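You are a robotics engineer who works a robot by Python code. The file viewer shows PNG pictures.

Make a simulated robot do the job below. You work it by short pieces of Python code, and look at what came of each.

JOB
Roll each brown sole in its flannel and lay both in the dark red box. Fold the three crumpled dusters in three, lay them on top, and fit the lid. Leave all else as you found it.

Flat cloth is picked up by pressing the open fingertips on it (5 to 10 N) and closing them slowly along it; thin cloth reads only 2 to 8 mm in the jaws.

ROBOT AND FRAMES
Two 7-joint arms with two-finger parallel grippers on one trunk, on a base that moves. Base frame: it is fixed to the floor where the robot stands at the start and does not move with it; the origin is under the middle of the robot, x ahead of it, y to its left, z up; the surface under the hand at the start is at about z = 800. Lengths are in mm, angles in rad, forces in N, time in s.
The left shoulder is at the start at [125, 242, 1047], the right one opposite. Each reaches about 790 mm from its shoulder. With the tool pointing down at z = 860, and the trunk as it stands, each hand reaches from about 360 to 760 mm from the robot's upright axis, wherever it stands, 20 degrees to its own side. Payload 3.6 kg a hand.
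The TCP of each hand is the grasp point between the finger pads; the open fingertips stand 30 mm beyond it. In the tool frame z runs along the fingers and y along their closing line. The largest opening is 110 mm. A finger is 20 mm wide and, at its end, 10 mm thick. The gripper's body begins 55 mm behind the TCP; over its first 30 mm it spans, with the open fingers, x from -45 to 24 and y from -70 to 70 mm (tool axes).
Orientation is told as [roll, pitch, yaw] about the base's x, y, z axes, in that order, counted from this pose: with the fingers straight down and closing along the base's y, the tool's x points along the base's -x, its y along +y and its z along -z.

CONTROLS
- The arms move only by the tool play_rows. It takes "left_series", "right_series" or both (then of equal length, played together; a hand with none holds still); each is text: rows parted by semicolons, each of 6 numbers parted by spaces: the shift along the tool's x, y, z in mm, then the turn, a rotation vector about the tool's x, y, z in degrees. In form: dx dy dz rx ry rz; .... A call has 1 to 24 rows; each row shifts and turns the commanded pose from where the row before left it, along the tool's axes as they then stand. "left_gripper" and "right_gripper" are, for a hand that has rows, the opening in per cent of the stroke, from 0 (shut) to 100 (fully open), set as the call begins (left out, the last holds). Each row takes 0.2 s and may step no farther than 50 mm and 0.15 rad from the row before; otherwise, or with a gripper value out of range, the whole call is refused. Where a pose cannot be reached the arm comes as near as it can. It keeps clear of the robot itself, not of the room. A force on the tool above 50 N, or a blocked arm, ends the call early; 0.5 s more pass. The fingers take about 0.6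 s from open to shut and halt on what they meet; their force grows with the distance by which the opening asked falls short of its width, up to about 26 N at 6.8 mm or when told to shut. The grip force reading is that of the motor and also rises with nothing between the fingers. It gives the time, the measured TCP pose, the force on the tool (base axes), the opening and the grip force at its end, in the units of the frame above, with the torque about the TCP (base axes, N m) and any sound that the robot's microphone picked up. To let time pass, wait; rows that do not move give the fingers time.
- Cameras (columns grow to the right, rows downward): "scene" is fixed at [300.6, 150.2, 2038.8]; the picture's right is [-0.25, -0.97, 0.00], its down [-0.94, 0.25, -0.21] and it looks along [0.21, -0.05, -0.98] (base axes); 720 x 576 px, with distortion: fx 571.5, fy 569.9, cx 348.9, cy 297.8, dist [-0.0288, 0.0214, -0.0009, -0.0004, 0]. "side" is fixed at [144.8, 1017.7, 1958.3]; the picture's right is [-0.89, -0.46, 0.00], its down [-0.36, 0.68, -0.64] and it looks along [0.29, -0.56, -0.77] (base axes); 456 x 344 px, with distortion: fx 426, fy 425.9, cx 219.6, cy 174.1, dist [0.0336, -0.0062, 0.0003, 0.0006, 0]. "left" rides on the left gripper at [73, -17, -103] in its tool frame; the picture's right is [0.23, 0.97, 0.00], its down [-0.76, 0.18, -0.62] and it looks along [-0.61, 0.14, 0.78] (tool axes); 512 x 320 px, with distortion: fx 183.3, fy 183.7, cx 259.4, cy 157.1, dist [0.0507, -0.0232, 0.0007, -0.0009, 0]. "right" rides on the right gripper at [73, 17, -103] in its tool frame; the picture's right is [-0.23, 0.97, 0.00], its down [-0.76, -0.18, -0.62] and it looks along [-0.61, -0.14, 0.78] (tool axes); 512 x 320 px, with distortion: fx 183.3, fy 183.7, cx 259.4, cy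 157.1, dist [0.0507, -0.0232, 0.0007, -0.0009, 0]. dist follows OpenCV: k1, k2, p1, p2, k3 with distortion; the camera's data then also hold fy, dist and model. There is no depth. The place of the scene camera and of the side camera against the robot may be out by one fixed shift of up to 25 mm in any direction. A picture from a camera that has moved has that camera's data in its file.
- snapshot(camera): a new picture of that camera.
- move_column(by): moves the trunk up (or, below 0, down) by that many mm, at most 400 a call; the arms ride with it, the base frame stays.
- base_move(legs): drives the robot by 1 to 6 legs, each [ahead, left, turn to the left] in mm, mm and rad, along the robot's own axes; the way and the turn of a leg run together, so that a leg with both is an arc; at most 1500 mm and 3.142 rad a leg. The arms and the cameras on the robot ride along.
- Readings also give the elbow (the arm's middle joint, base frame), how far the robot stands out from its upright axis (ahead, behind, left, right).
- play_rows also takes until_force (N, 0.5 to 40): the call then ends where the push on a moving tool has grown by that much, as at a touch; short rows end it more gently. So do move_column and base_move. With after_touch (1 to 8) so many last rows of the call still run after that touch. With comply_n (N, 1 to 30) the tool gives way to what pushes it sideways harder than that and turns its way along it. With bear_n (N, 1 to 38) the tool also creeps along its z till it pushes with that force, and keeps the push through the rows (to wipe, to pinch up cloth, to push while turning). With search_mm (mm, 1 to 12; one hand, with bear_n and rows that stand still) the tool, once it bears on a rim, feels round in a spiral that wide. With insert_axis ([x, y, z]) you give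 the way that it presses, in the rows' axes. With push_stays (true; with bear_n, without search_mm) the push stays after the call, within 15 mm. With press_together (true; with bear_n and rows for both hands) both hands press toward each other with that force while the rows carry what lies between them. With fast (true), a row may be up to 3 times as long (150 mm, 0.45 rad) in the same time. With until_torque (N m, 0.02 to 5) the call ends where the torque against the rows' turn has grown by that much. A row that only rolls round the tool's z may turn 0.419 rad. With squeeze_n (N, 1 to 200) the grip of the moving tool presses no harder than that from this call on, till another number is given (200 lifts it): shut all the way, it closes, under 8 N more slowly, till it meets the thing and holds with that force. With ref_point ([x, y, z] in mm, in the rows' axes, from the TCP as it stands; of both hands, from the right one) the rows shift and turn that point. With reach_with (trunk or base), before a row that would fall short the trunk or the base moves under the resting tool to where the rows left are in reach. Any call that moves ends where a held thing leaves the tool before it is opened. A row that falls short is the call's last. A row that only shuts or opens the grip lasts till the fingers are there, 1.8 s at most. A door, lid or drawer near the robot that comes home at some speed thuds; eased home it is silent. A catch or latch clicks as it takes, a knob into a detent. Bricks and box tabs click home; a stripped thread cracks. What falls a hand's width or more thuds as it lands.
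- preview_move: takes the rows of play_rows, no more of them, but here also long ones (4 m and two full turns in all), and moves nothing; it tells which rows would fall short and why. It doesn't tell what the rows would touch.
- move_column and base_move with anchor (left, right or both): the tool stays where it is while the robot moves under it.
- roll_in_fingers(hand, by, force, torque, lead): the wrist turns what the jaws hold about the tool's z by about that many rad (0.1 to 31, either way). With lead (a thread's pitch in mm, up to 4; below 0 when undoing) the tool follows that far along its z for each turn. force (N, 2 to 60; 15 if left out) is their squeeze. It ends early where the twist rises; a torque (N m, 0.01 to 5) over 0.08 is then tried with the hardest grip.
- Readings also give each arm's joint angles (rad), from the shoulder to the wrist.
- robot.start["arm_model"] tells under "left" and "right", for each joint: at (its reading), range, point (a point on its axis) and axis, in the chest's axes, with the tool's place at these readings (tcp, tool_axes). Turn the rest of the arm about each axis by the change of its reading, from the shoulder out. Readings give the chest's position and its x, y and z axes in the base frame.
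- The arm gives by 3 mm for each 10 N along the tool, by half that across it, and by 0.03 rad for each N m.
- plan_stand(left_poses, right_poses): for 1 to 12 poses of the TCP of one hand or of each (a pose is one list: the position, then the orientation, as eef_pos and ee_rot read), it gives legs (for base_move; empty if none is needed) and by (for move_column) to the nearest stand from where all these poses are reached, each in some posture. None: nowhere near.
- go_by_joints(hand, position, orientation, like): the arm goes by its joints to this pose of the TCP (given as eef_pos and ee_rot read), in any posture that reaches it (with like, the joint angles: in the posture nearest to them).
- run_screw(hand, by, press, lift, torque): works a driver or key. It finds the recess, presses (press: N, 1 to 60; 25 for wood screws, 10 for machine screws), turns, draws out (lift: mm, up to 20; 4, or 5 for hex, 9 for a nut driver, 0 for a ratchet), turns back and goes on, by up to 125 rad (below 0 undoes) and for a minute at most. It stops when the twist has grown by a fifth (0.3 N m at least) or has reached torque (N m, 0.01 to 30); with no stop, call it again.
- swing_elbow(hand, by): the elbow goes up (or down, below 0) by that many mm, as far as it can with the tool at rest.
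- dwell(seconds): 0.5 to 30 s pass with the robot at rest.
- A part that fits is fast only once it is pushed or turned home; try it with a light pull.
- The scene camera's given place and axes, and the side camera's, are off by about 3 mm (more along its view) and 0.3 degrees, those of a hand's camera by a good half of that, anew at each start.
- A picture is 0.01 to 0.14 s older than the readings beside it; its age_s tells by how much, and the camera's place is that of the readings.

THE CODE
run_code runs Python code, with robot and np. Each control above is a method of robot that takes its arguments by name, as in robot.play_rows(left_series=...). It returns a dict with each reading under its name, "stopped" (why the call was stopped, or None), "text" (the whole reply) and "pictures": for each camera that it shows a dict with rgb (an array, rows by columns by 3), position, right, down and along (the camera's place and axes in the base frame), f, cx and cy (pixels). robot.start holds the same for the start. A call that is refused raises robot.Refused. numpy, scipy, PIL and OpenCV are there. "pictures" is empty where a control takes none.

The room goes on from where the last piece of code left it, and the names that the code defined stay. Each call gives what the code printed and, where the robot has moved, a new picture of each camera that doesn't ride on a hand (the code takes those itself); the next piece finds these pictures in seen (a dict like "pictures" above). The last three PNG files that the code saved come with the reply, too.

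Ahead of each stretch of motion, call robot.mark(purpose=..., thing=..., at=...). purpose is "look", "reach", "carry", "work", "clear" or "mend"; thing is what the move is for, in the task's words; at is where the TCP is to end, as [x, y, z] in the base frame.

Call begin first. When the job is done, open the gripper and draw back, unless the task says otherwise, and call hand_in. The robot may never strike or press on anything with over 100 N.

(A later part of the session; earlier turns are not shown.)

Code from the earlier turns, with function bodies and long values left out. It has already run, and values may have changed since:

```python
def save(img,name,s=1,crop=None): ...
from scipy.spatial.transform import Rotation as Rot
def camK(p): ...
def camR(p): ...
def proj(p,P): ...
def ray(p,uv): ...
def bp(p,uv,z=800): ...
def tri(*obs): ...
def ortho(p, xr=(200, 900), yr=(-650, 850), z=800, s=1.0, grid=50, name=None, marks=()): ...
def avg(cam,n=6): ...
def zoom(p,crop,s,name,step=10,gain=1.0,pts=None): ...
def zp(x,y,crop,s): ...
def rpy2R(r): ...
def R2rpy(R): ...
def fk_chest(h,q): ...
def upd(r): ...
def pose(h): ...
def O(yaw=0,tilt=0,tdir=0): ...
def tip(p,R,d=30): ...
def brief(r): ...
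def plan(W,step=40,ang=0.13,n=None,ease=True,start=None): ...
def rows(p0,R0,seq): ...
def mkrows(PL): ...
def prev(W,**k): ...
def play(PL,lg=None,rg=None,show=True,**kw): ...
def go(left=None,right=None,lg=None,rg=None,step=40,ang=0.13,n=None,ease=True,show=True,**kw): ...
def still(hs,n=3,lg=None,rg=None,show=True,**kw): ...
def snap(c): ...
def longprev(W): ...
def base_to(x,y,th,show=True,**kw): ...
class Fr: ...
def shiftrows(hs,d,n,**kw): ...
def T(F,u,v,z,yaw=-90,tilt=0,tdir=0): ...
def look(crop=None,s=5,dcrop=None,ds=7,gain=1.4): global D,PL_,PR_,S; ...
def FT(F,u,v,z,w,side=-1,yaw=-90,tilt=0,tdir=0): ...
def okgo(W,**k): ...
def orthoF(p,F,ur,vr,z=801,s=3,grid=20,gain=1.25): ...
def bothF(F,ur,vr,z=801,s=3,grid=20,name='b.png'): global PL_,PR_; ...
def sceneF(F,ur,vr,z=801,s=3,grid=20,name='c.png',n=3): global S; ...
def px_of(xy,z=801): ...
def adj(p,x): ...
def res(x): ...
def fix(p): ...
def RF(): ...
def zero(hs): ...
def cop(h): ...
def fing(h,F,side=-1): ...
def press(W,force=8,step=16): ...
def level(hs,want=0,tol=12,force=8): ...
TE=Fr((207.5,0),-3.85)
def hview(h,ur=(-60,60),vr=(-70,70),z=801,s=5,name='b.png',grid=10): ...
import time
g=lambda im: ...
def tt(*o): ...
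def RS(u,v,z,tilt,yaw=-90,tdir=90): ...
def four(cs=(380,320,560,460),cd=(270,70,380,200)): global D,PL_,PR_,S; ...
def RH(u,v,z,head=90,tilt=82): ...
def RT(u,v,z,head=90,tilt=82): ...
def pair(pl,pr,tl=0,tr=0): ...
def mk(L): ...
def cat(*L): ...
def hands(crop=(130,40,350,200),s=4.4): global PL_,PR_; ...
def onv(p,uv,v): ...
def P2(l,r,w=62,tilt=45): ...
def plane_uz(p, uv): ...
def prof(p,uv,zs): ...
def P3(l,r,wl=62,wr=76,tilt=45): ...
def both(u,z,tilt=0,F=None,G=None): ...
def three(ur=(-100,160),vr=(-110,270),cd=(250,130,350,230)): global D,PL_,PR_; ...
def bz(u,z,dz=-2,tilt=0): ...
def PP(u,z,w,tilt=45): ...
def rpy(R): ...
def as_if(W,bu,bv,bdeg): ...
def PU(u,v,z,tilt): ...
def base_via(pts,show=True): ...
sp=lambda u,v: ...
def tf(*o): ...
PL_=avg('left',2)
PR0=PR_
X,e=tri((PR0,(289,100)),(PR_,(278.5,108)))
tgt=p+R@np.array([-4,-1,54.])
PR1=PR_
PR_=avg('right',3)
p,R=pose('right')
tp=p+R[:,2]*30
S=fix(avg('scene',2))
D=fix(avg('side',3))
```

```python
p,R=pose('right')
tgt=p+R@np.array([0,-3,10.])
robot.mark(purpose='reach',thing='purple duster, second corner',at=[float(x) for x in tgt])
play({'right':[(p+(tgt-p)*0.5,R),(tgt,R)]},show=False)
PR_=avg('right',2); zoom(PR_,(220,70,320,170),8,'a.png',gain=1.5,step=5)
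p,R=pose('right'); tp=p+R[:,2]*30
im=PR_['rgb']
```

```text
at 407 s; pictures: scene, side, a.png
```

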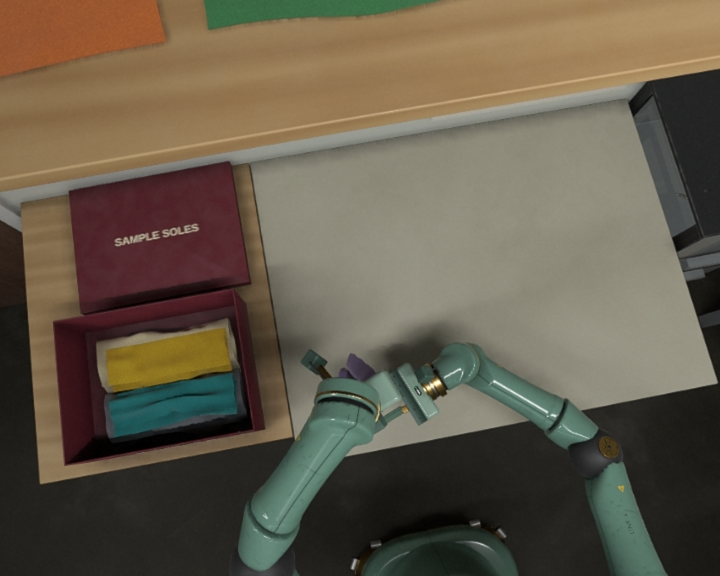

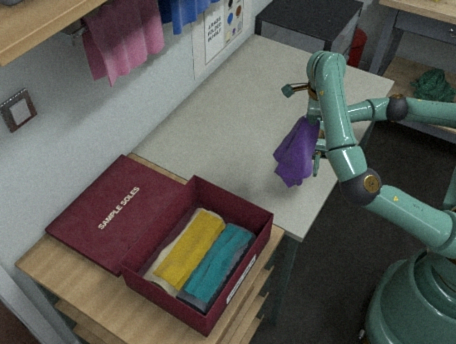

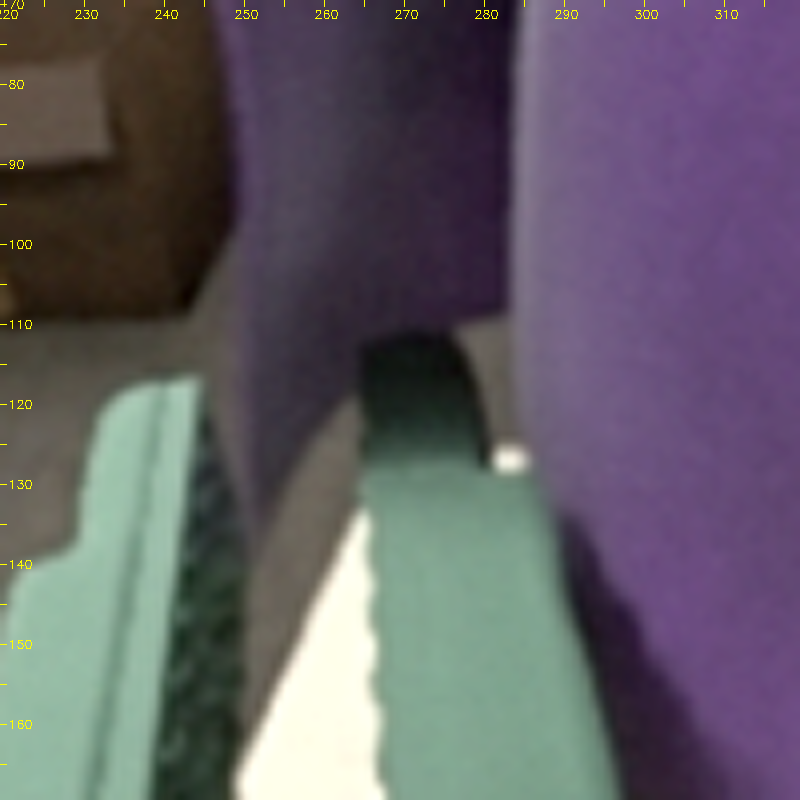

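```python
p,R=pose('right'); piv=p+R@np.array([0,7,30.])
def about(piv,deg,p,R,d=(0,0,0)):
    Q=Rot.from_euler('z',deg,degrees=True).as_matrix(); R2=Q@R; return (piv+Q@(p-piv)+R2@np.array(d,float),R2)
W={'right':[about(piv,-15,p,R,(1,0,0)),about(piv,-30,p,R,(2,0,1))]}
robot.mark(purpose='reach',thing='purple duster, second corner',at=[float(x) for x in W['right'][-1][0]])
okgo(W,step=12,ang=0.1)
PR_=avg('right',2); zoom(PR_,(220,70,320,170),8,'a.png',gain=1.5,step=5)
```

```text
7 rows: every row is in reach
t=408.5 stopped=None
 l p=[315.8, 105.3, 1149.8] rpy=[12.7, 0.0, -163.9] F=[0.0, -0.5, -0.1] w=2.2 g=7.1 q=[2.28, 0.36, -1.25, 1.08, 2.82, -2.53, -0.92]
 r p=[275.1, 90.7, 920.6] rpy=[2.5, 81.9, -101.5] F=[0.8, 1.7, -0.1] w=14.2 g=0.1 q=[1.62, 0.41, -1.57, 1.68, -0.86, 0.16, -1.04]
at 409 s; pictures: scene, side, a.png
```

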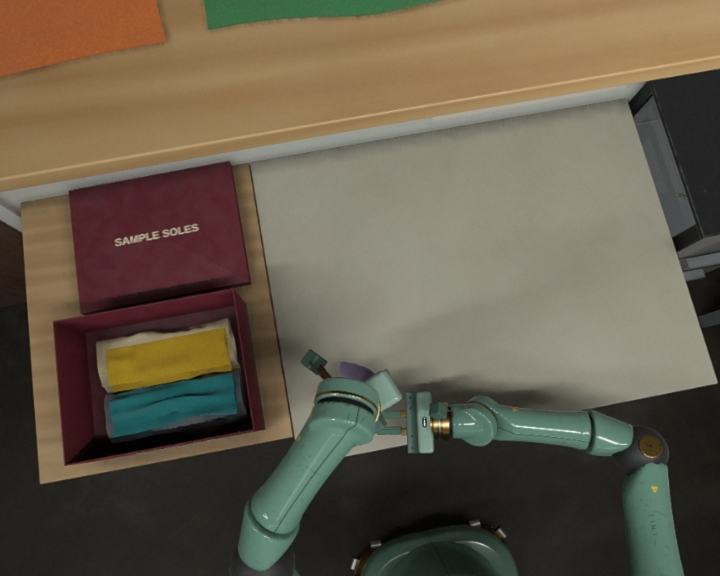

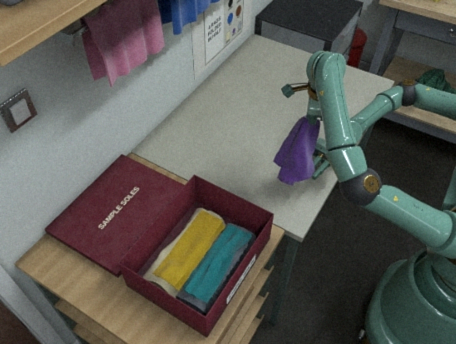

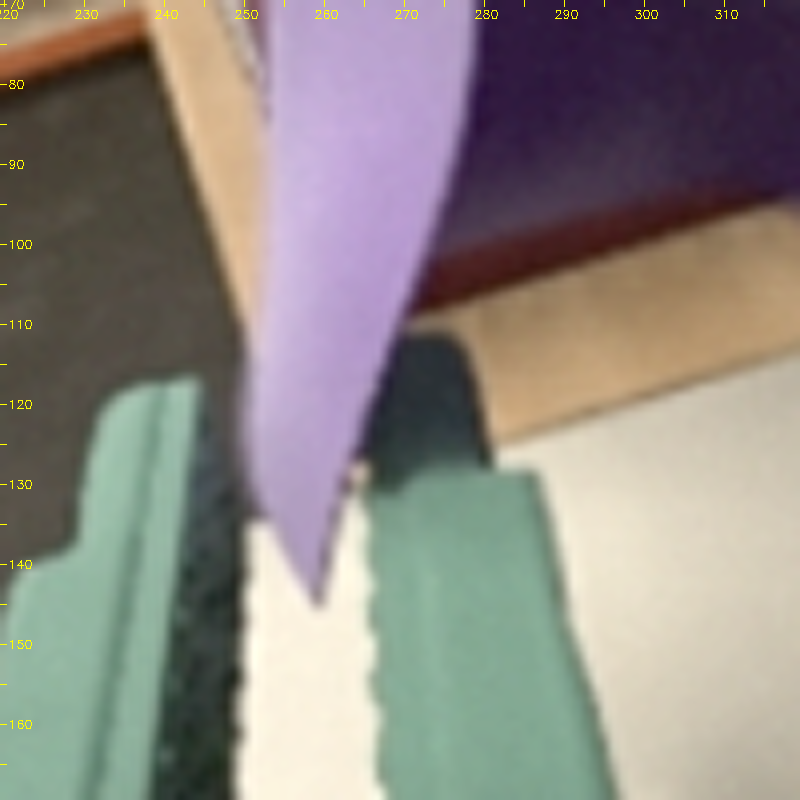

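```python
p,R=pose('right'); tp=p+R[:,2]*30
X=bp(PR_,(259.3,145.3),912); print((R.T@(X-tp)).round(1))
tgt=p+R@np.array([0,-1.5,6.])
robot.mark(purpose='reach',thing='purple duster, second corner',at=[float(x) for x in tgt])
play({'right':[(tgt,R)]},show=False)
play({'right':[(tgt,R)]*3},rg=0)
PR_=avg('right',2); zoom(PR_,(220,70,320,170),8,'a.png',gain=1.5,step=5)
```

```text
[ -6.6  -2.3 -15.3]
t=410.2 stopped=None
 l p=[315.7, 105.4, 1149.8] rpy=[12.7, 0.0, -163.8] F=[0.0, -0.4, 0.0] w=2.2 g=6.8 q=[2.28, 0.36, -1.25, 1.08, 2.82, -2.53, -0.92]
 r p=[275.3, 97.2, 919.4] rpy=[2.6, 81.9, -101.2] F=[0.8, 1.5, -0.2] w=1.8 g=26.1 q=[1.62, 0.39, -1.57, 1.67, -0.86, 0.15, -1.03]
at 410 s; pictures: scene, side, a.png
```

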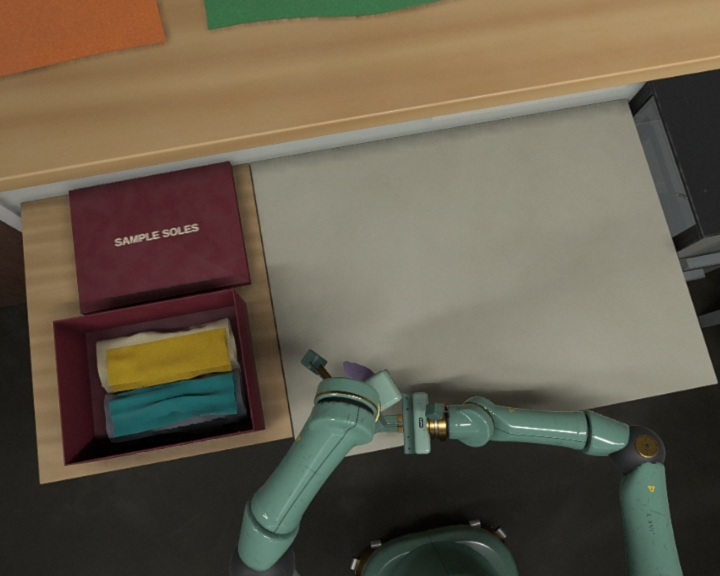

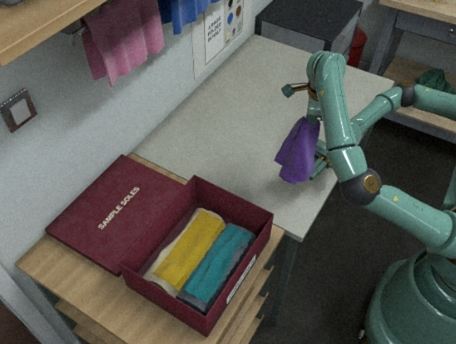

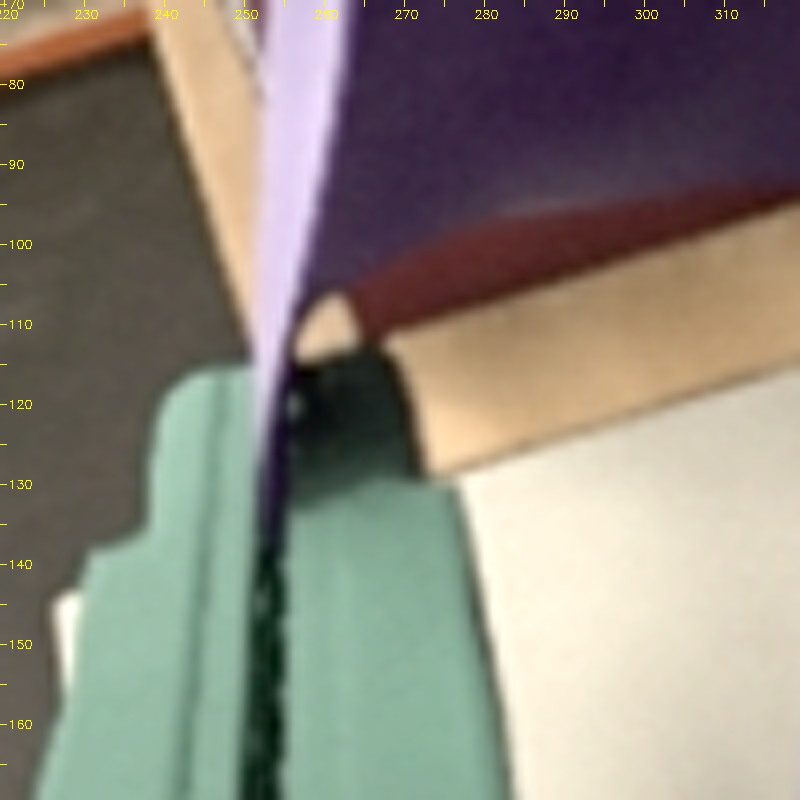

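```python
p,R=pose('right'); tr=TE.inv(p+R[:,2]*30); p,R=pose('left'); tl=TE.inv(p+R[:,2]*30); print(tr,tl,np.linalg.norm(tr-tl))
WL=[];WR=[]
for f in np.linspace(0,1,7)[1:]:
    L=tl+(np.array([70,105,1105])-tl)*f
    WL.append(T(TE,*L,yaw=-160+160*f,tilt=13-3*f,tdir=-72*(1-f)))
    ph=np.radians(-7+97*f); r=203-13*min(1,f*2); du=(tr[0]-tl[0])*(1-f)
    rr=np.sqrt(r*r-du*du)
    P=L+np.array([du,-rr*np.sin(ph),-rr*np.cos(ph)])
    hd=80+10*min(1,2*f)
    R1=O(TE.deg+hd-180,82*(1-f),TE.deg+hd)
    Q=Rot.from_rotvec(-TE.v*np.radians(10*f)).as_matrix()
    WR.append(tip(TE(*P),Q@R1))
print(TE.inv(WR[-1][0]),(WR[-1][1][:,2]).round(2),WL[-1][1][:,2].round(2))
W={'left':WL,'right':WR}
prev(W,step=25,ang=0.135)
```

```text
[ 66.2 130.8 915.2] [ 103.1  106.2 1120.5] 210.03537797237868
[  64.8  -85.  1134.5] [ 0.17 -0.01 -0.98] [ 0.17 -0.01 -0.98]
22 rows: every row is in reach
at 412 s; pictures: scene, side
```

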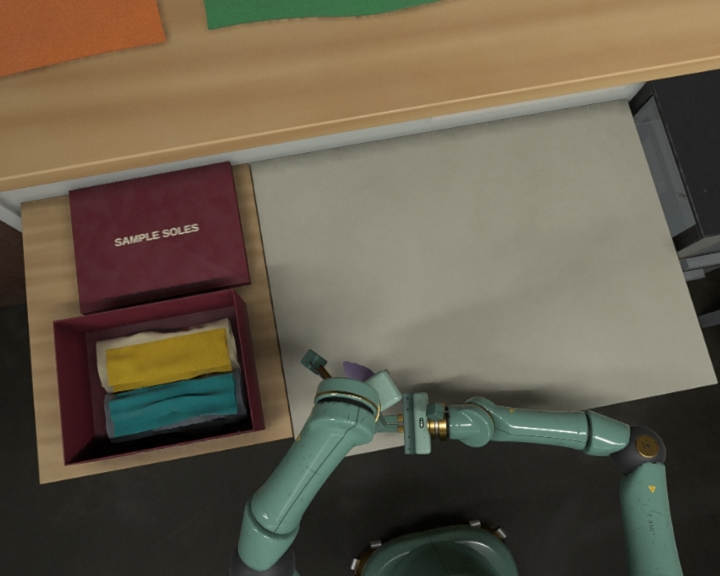

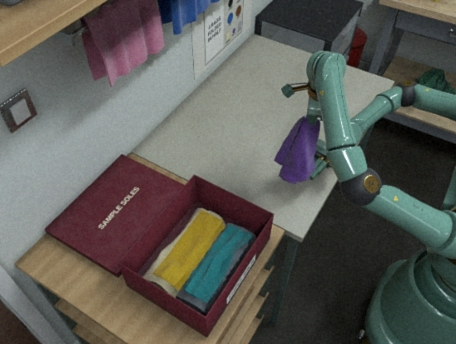

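```python
robot.mark(purpose='work',thing='purple duster, spread it',at=[float(x) for x in WR[-1][0]])
go(**W,step=25,ang=0.135)
time.sleep(2)
four(cs=(330,330,520,470),cd=(270,70,380,200))
```

```text
t=416.8 stopped=None
 l p=[280.3, 100.0, 1133.9] rpy=[-0.1, -10.1, -4.0] F=[0.2, -0.4, -0.2] w=2.2 g=6.6 q=[2.61, 0.4, -1.8, 1.38, 2.78, -2.07, 1.64]
 r p=[265.7, -89.3, 1134.1] rpy=[9.7, 0.2, -94.2] F=[0.1, 1.3, 0.6] w=1.8 g=25.7 q=[2.74, 0.2, -2.02, 1.27, -1.44, 1.87, -1.26]
at 418 s; pictures: scene, side, a.png, b.png, c.png
```

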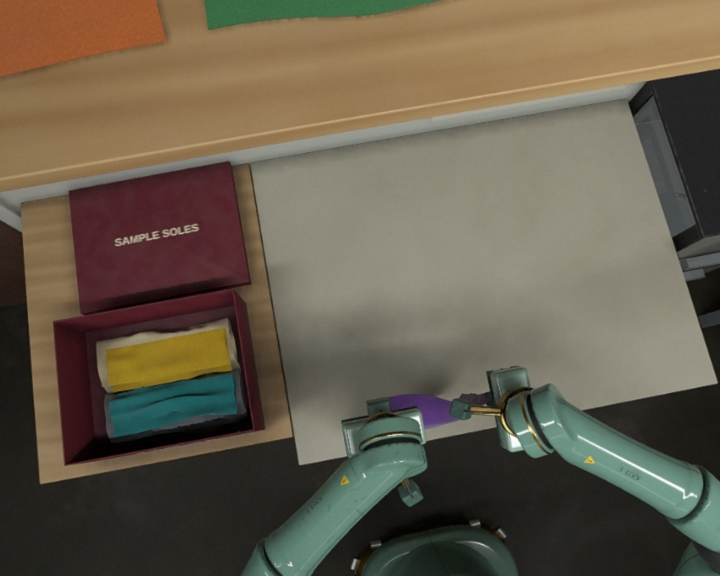

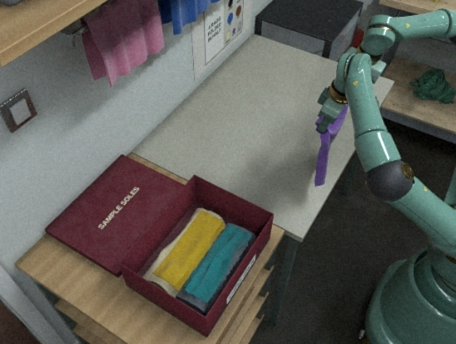

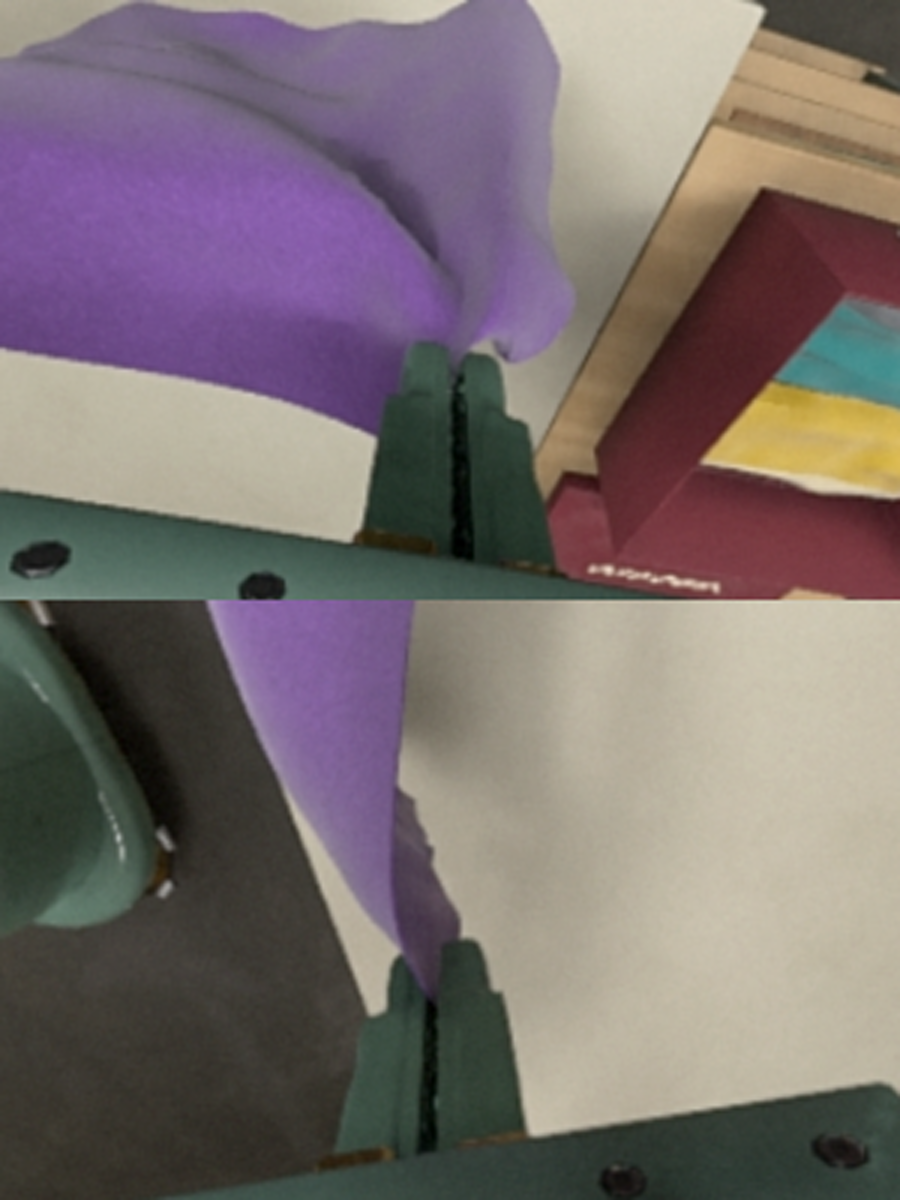

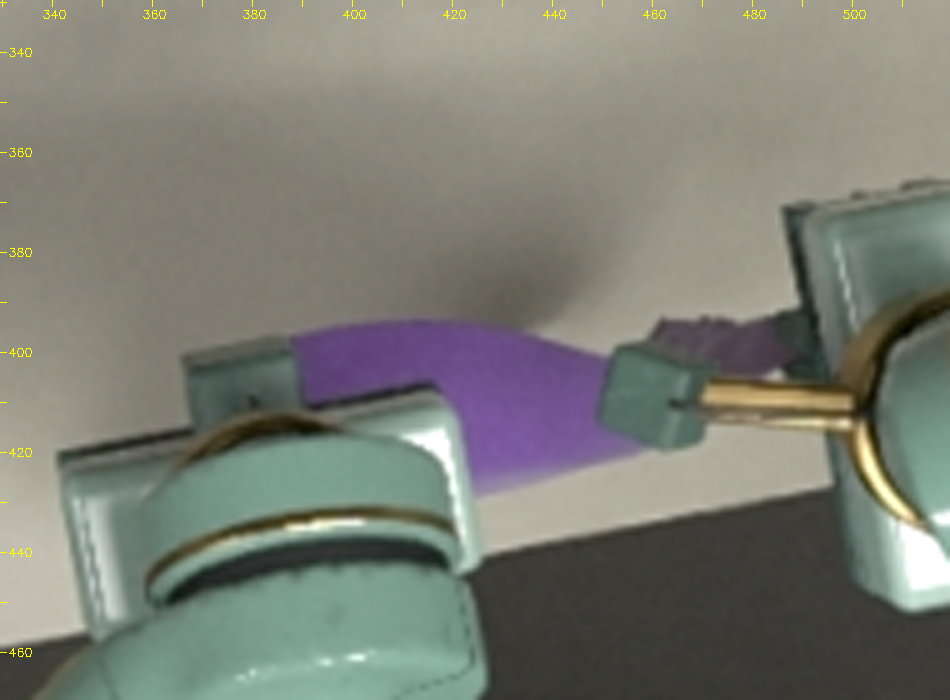

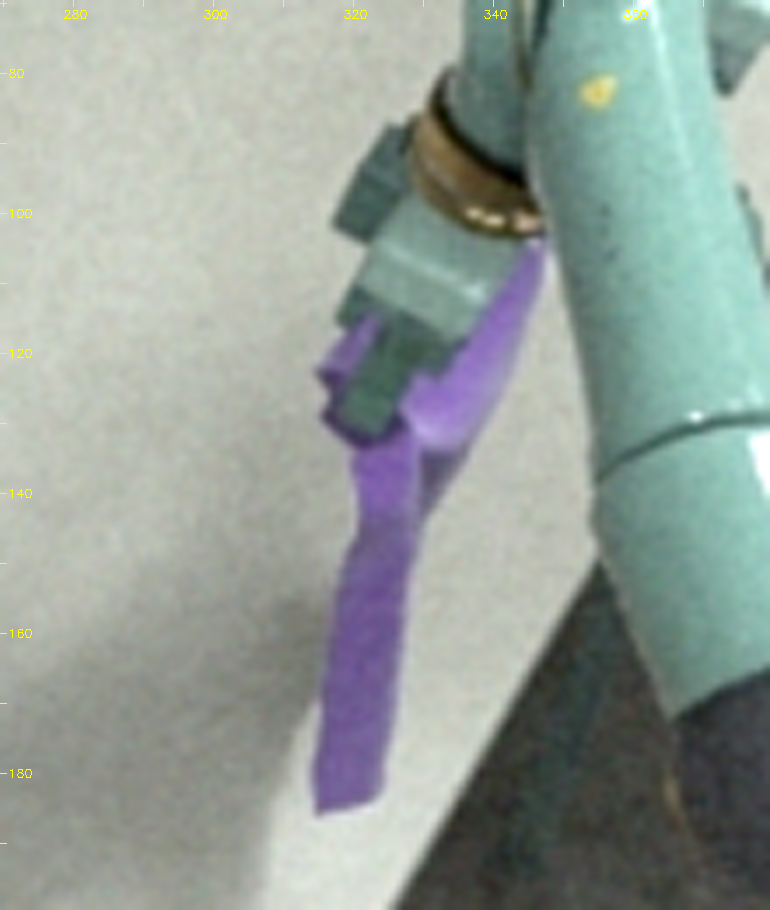

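```python
for uv in ((388,397),(410,393.5),(430,395),(450,400.5),(425,428),(458,420)): print(uv,TE.inv(bp(S,uv,1095)))
print('left bottom',tt((PL_,zp(500,0,(110,0),3)),(D,zp(315,812,(270,70),7))))
print('far edge',tt((PL_,zp(378,435,(110,0),3)),(D,zp(318,375,(270,70),7))))
save(g(PL_['rgb']),'a.png',2); save(g(PR_['rgb']),'b.png',2)
print(robot.start.keys())
```

```text
(388, 397) [  97.7   79.7 1095. ]
(410, 393.5) [  96.2   43.6 1095. ]
(430, 395) [  87.5   12.4 1095. ]
(450, 400.5) [  72.6  -17.4 1095. ]
(425, 428) [  38.    31.9 1095. ]
(458, 420) [  39.9  -22.9 1095. ]
left bottom (array([ 31.6, 110.7, 867.7]), [7.1, 7.1])
far edge (array([  91.2,   89.4, 1106. ]), [2.1, 2.1])
dict_keys(['stopped', 'text', 'time', 'left_eef_pos', 'left_ee_rot', 'left_ft_force', 'left_moment', 'left_width', 'left_grip_force', 'left_joint angles', 'left_elbow', 'right_eef_pos', 'right_ee_rot', 'right_ft_force', 'right_moment', 'right_width', 'right_grip_force', 'right_joint angles', 'right_elbow', 'trunk travel left (down, up)', 'robot x, y, heading', 'stands out', 'chest position', 'chest axes', 'pictures', 'arm_model'])
at 418 s; pictures: a.png, b.png
```

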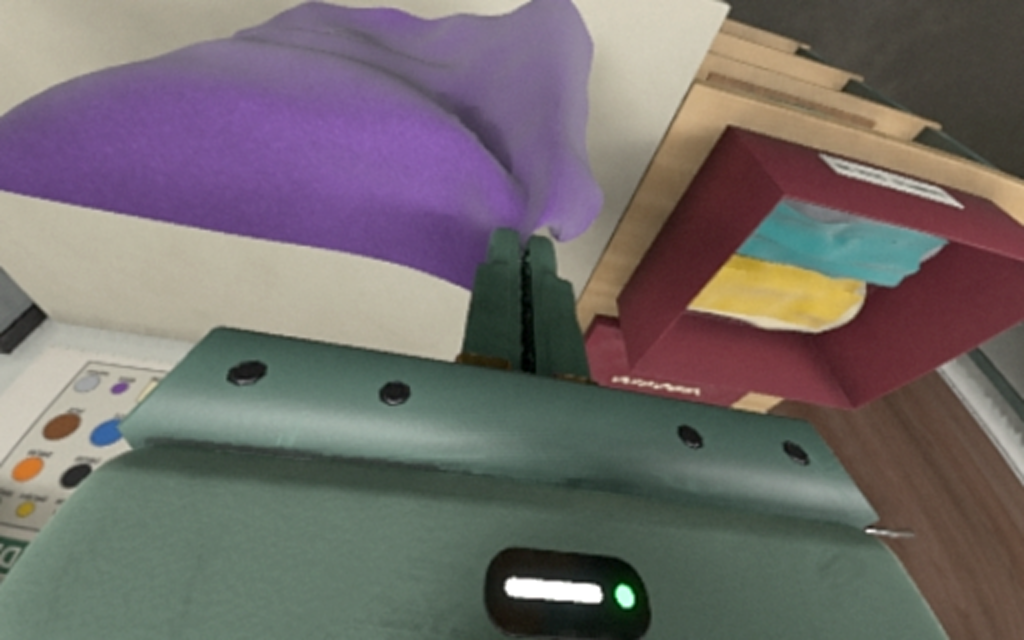

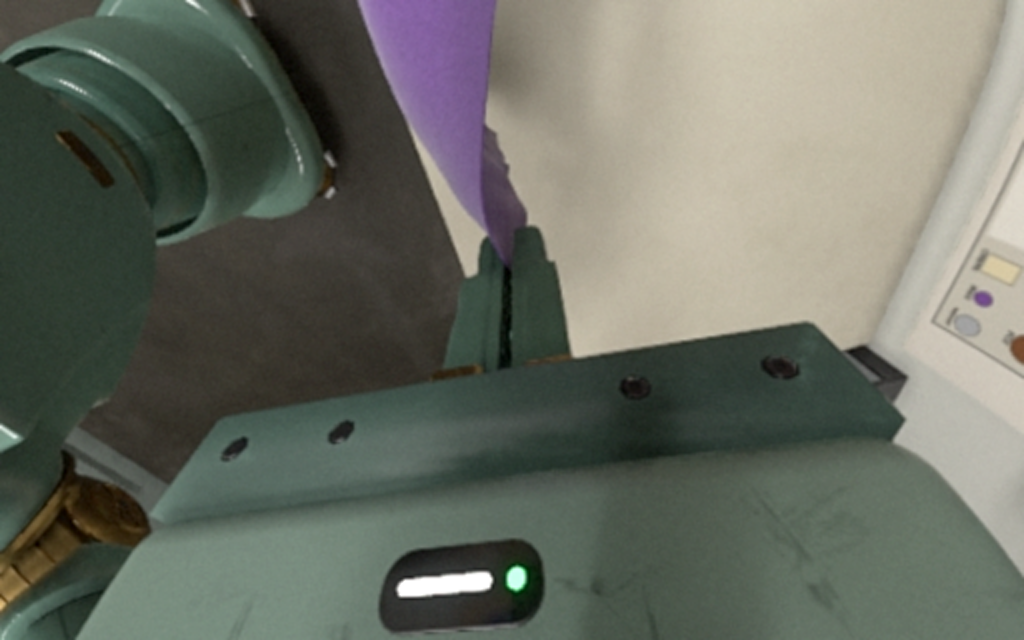

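```python
def LR(u,z,tilt=0,vL=105,vR=-98,dl=(0,0),tl=None):
    tl=tilt if tl is None else tl
    return {'left':T(TE,u+dl[0],vL,z+dl[1],yaw=0,tilt=abs(tl),tdir=0 if tl>=0 else 180),
            'right':T(TE,u,vR,z,yaw=-90,tilt=abs(tilt),tdir=0 if tilt>=0 else 180)}
W1=cat(LR(15,1095,8,vR=-93),LR(-38,1055,5),LR(-48,985,2),LR(-25,950,0))
W2=cat(LR(40,938),LR(110,905),LR(160,858),LR(186,828))
W={h:W1[h]+W2[h] for h in W1}
prev(W,step=24)
prev(W1,step=24)
```

```text
22 rows: every row is in reach
11 rows: every row is in reach
at 418 s; pictures: scene, side
```

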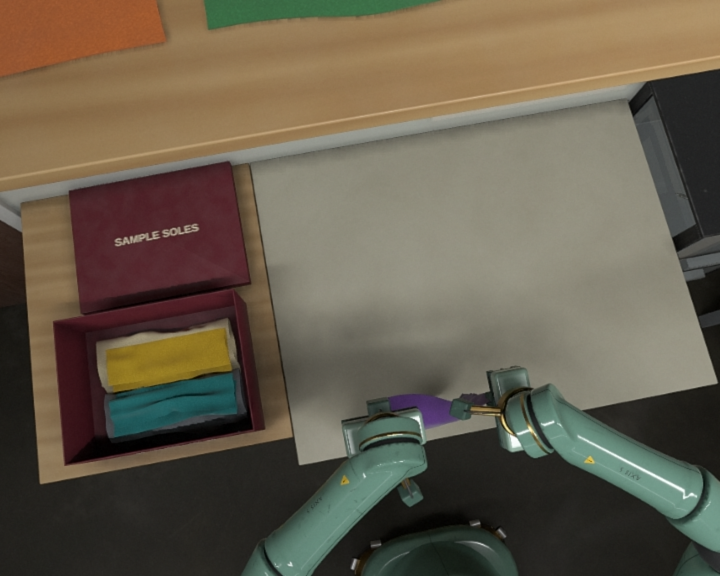

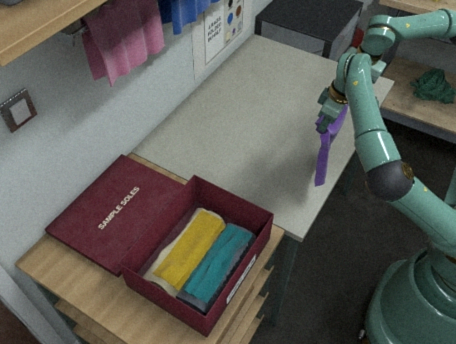

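```python
W1=cat(LR(15,1098,8,vR=-93),LR(-42,1068,5),LR(-52,1000,2),LR(-35,955,0))
robot.mark(purpose='work',thing='purple duster, lay it flat over the table edge',at=[float(x) for x in W1['left'][-1][0]])
okgo(W1,step=20)
four(cs=(330,360,530,500),cd=(290,110,400,240))
```

```text
13 rows: left hand would fall short: row 5 (row 5: joint 5 at its end (1 is at the shoulder); short by 5.0 mm and 0.0 rad; another posture of the arm reaches the last pose; with reach_with the robot looks for a place from which the rows are in reach)
Traceback (most recent call last):
  File "code176", line 3, in <module>
    okgo(W1,step=20)
    ~~~~^^^^^^^^^^^^
  File "code26", line 7, in okgo
    if 'every row' not in r['text']: raise RuntimeError('not in reach')
                                     ^^^^^^^^^^^^^^^^^^^^^^^^^^^^^^^^^^
RuntimeError: not in reach
at 418 s; pictures: scene, side
```

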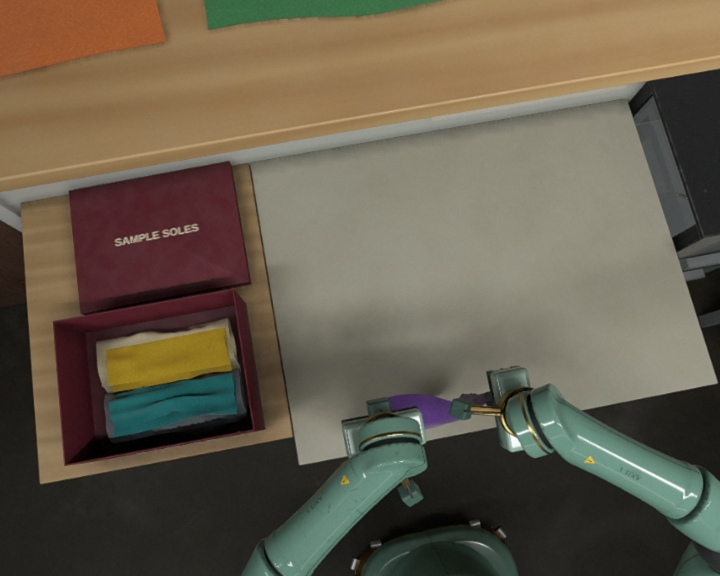

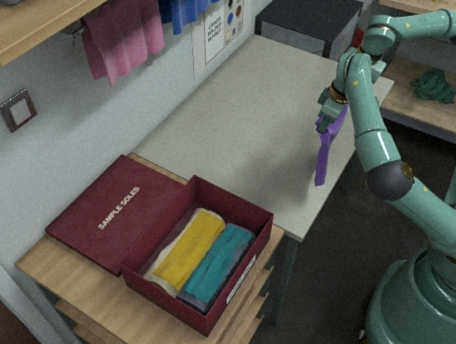

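```python
W1=cat(LR(15,1090,11,vR=-93),LR(-42,1064,10),LR(-52,1000,6),LR(-35,955,2))
robot.mark(purpose='work',thing='purple duster, lay it flat over the table edge',at=[float(x) for x in W1['left'][-1][0]])
okgo(W1,step=20)
four(cs=(330,360,530,500),cd=(290,110,400,240))
```

```text
13 rows: every row is in reach
t=421.4 stopped=None
 l p=[177.5, 107.6, 985.5] rpy=[0.0, -2.1, -3.9] F=[0.2, -0.3, -0.2] w=2.2 g=6.7 q=[2.44, 0.61, -1.8, 2.02, 2.55, -1.77, 1.88]
 r p=[166.1, -96.3, 984.8] rpy=[2.2, 0.0, -93.8] F=[0.1, 1.1, 0.4] w=1.8 g=25.6 q=[2.44, 0.47, -1.8, 1.94, -1.64, 1.72, -0.71]
at 422 s; pictures: scene, side, a.png, b.png, c.png
```

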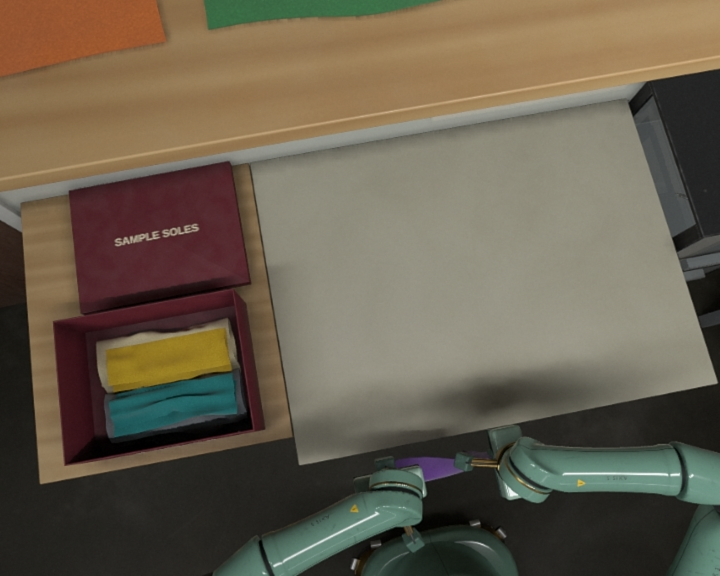

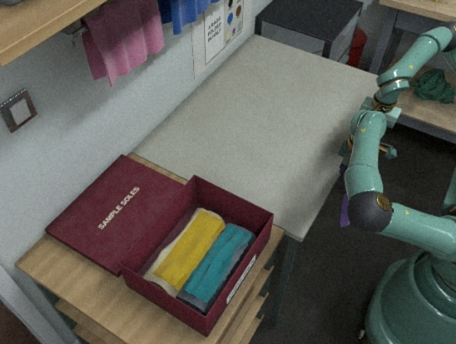

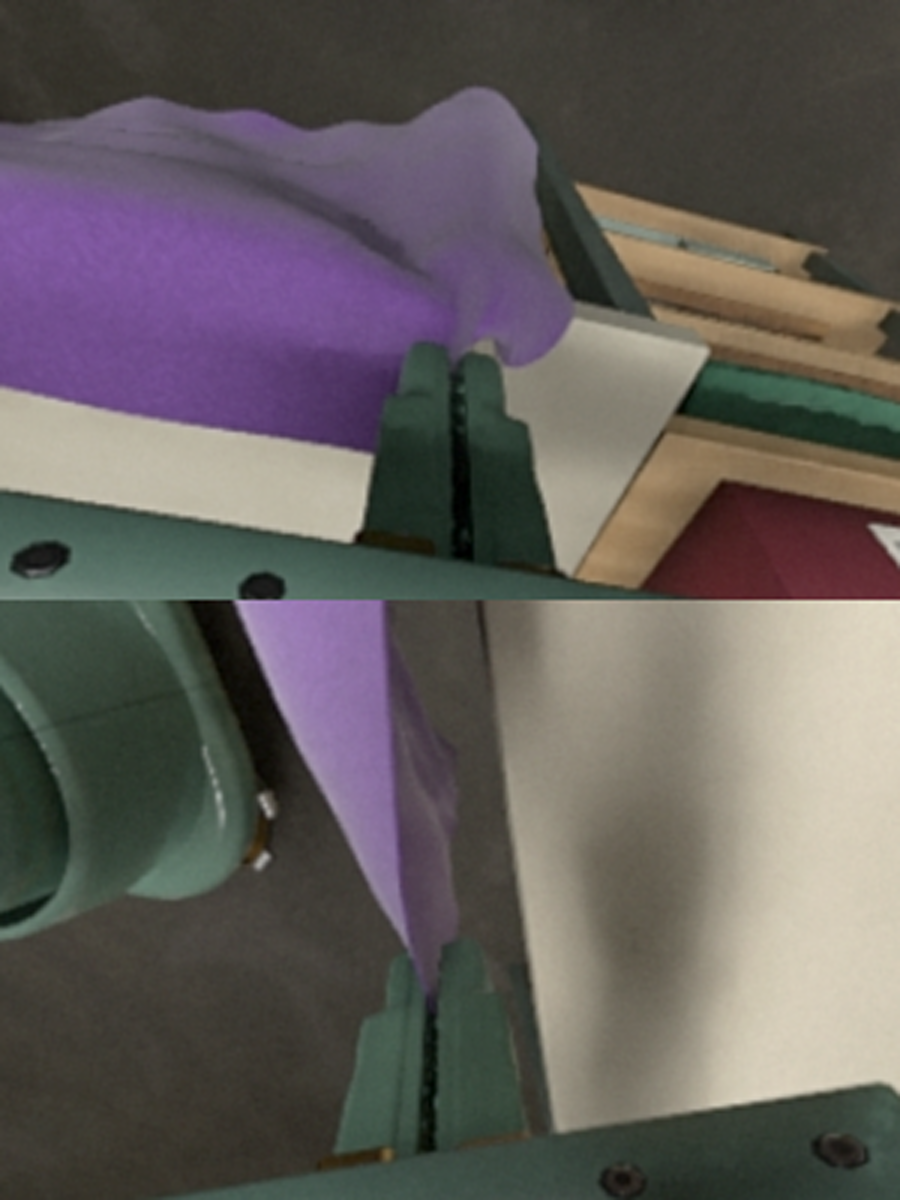

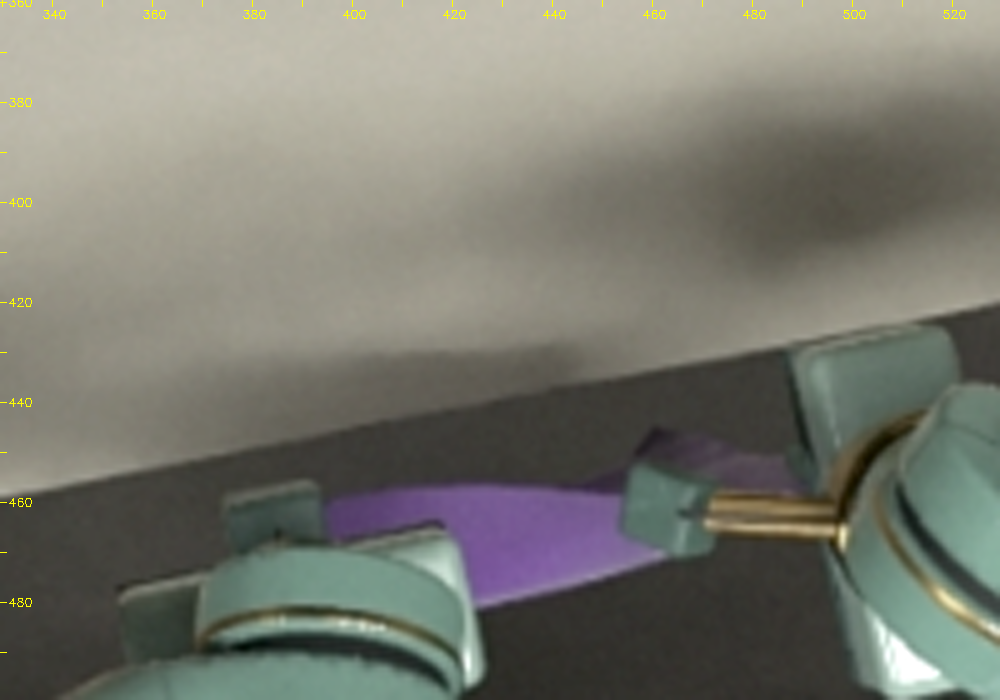

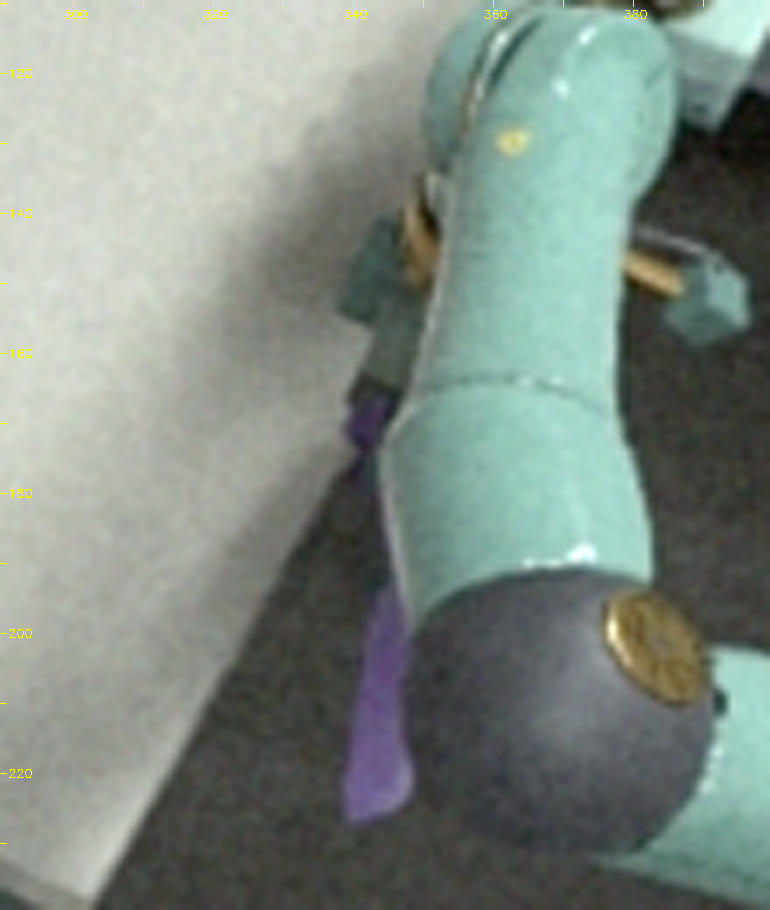

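```python
PL_=avg('left',3)
for xy in ((150,97),(255,111),(310,131),(400,124),(440,104),(480,87),(510,105),(537,148),(540,200),(548,245)):
    uv=zp(*xy,(110,0),3); print(xy,[TE.inv(bp(PL_,uv,z)).round(0).tolist() for z in (722,800)])
print(tt((PL_,zp(537,148,(110,0),3)),(D,zp(347,822,(290,110),7))))
print(tt((PL_,zp(540,200,(110,0),3)),(D,zp(347,822,(290,110),7))))
print(tt((PL_,zp(480,87,(110,0),3)),(D,zp(412,790,(290,110),7))))
zoom(PL_,(220,10,320,140),7,'a.png',gain=1.4)
```

```text
(150, 97) [[-33.0, -63.0, 722.0], [-51.0, -30.0, 800.0]]
(255, 111) [[-40.0, -7.0, 722.0], [-56.0, 13.0, 800.0]]
(310, 131) [[-38.0, 23.0, 722.0], [-54.0, 37.0, 800.0]]
(400, 124) [[-53.0, 71.0, 722.0], [-66.0, 75.0, 800.0]]
(440, 104) [[-67.0, 91.0, 722.0], [-77.0, 91.0, 800.0]]
(480, 87) [[-79.0, 111.0, 722.0], [-87.0, 106.0, 800.0]]
(510, 105) [[-75.0, 129.0, 722.0], [-84.0, 120.0, 800.0]]
(537, 148) [[-59.0, 150.0, 722.0], [-71.0, 137.0, 800.0]]
(540, 200) [[-34.0, 160.0, 722.0], [-51.0, 145.0, 800.0]]
(548, 245) [[-10.0, 174.0, 722.0], [-33.0, 156.0, 800.0]]
(array([-74. , 143.4, 765. ]), [8.1, 8.1])
(array([-65.3, 151.4, 781.7]), [18.0, 18.0])
(array([-92.3, 108.8, 762.6]), [9.2, 9.2])
at 423 s; pictures: a.png
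```

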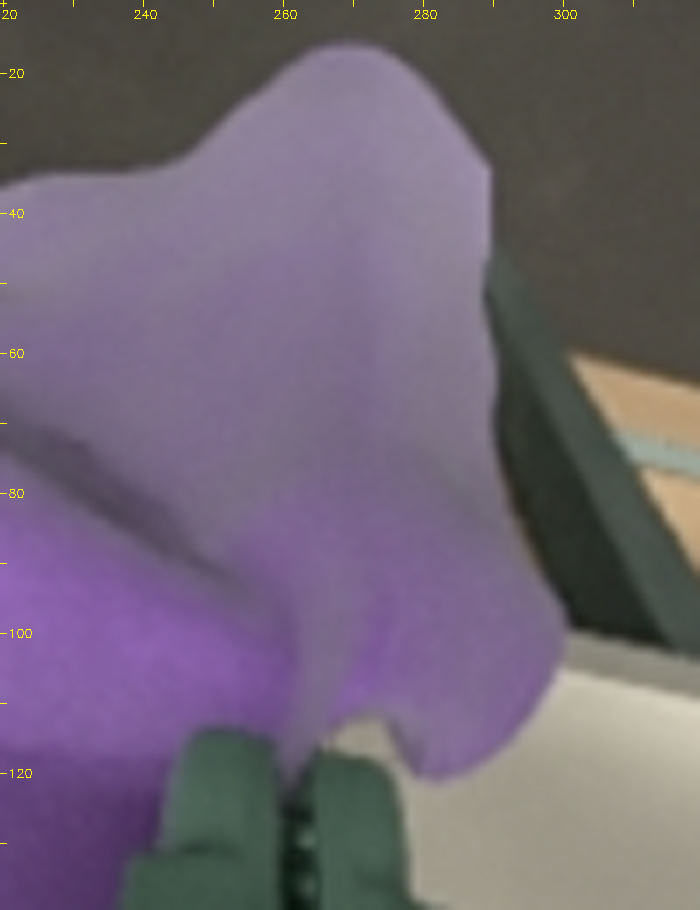

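```python
W2=cat(LR(0,945,0,vR=-99),LR(50,935,vR=-99),LR(112,905,vR=-99),LR(160,858,vR=-99),LR(184,828,vR=-99))
robot.mark(purpose='work',thing='purple duster, lay it flat over the table edge',at=[float(x) for x in W2['left'][-1][0]])
okgo(W2,step=18)
three(ur=(-60,240),vr=(-170,200),cd=(250,130,360,230))
```

```text
16 rows: every row is in reach
t=427.0 stopped=None
 l p=[397.6, 91.7, 856.6] rpy=[-0.1, 0.1, -4.0] F=[0.4, -0.2, 0.2] w=2.2 g=7.2 q=[1.95, 0.21, -1.77, 0.89, 2.31, -1.79, 1.22]
 r p=[383.9, -110.9, 858.1] rpy=[0.1, 0.0, -93.8] F=[-0.2, 1.0, 0.3] w=1.8 g=25.9 q=[2.03, 0.06, -2.0, 0.79, -1.67, 1.68, -1.42]
at 427 s; pictures: scene, side, b.png, a.png, c.png
```

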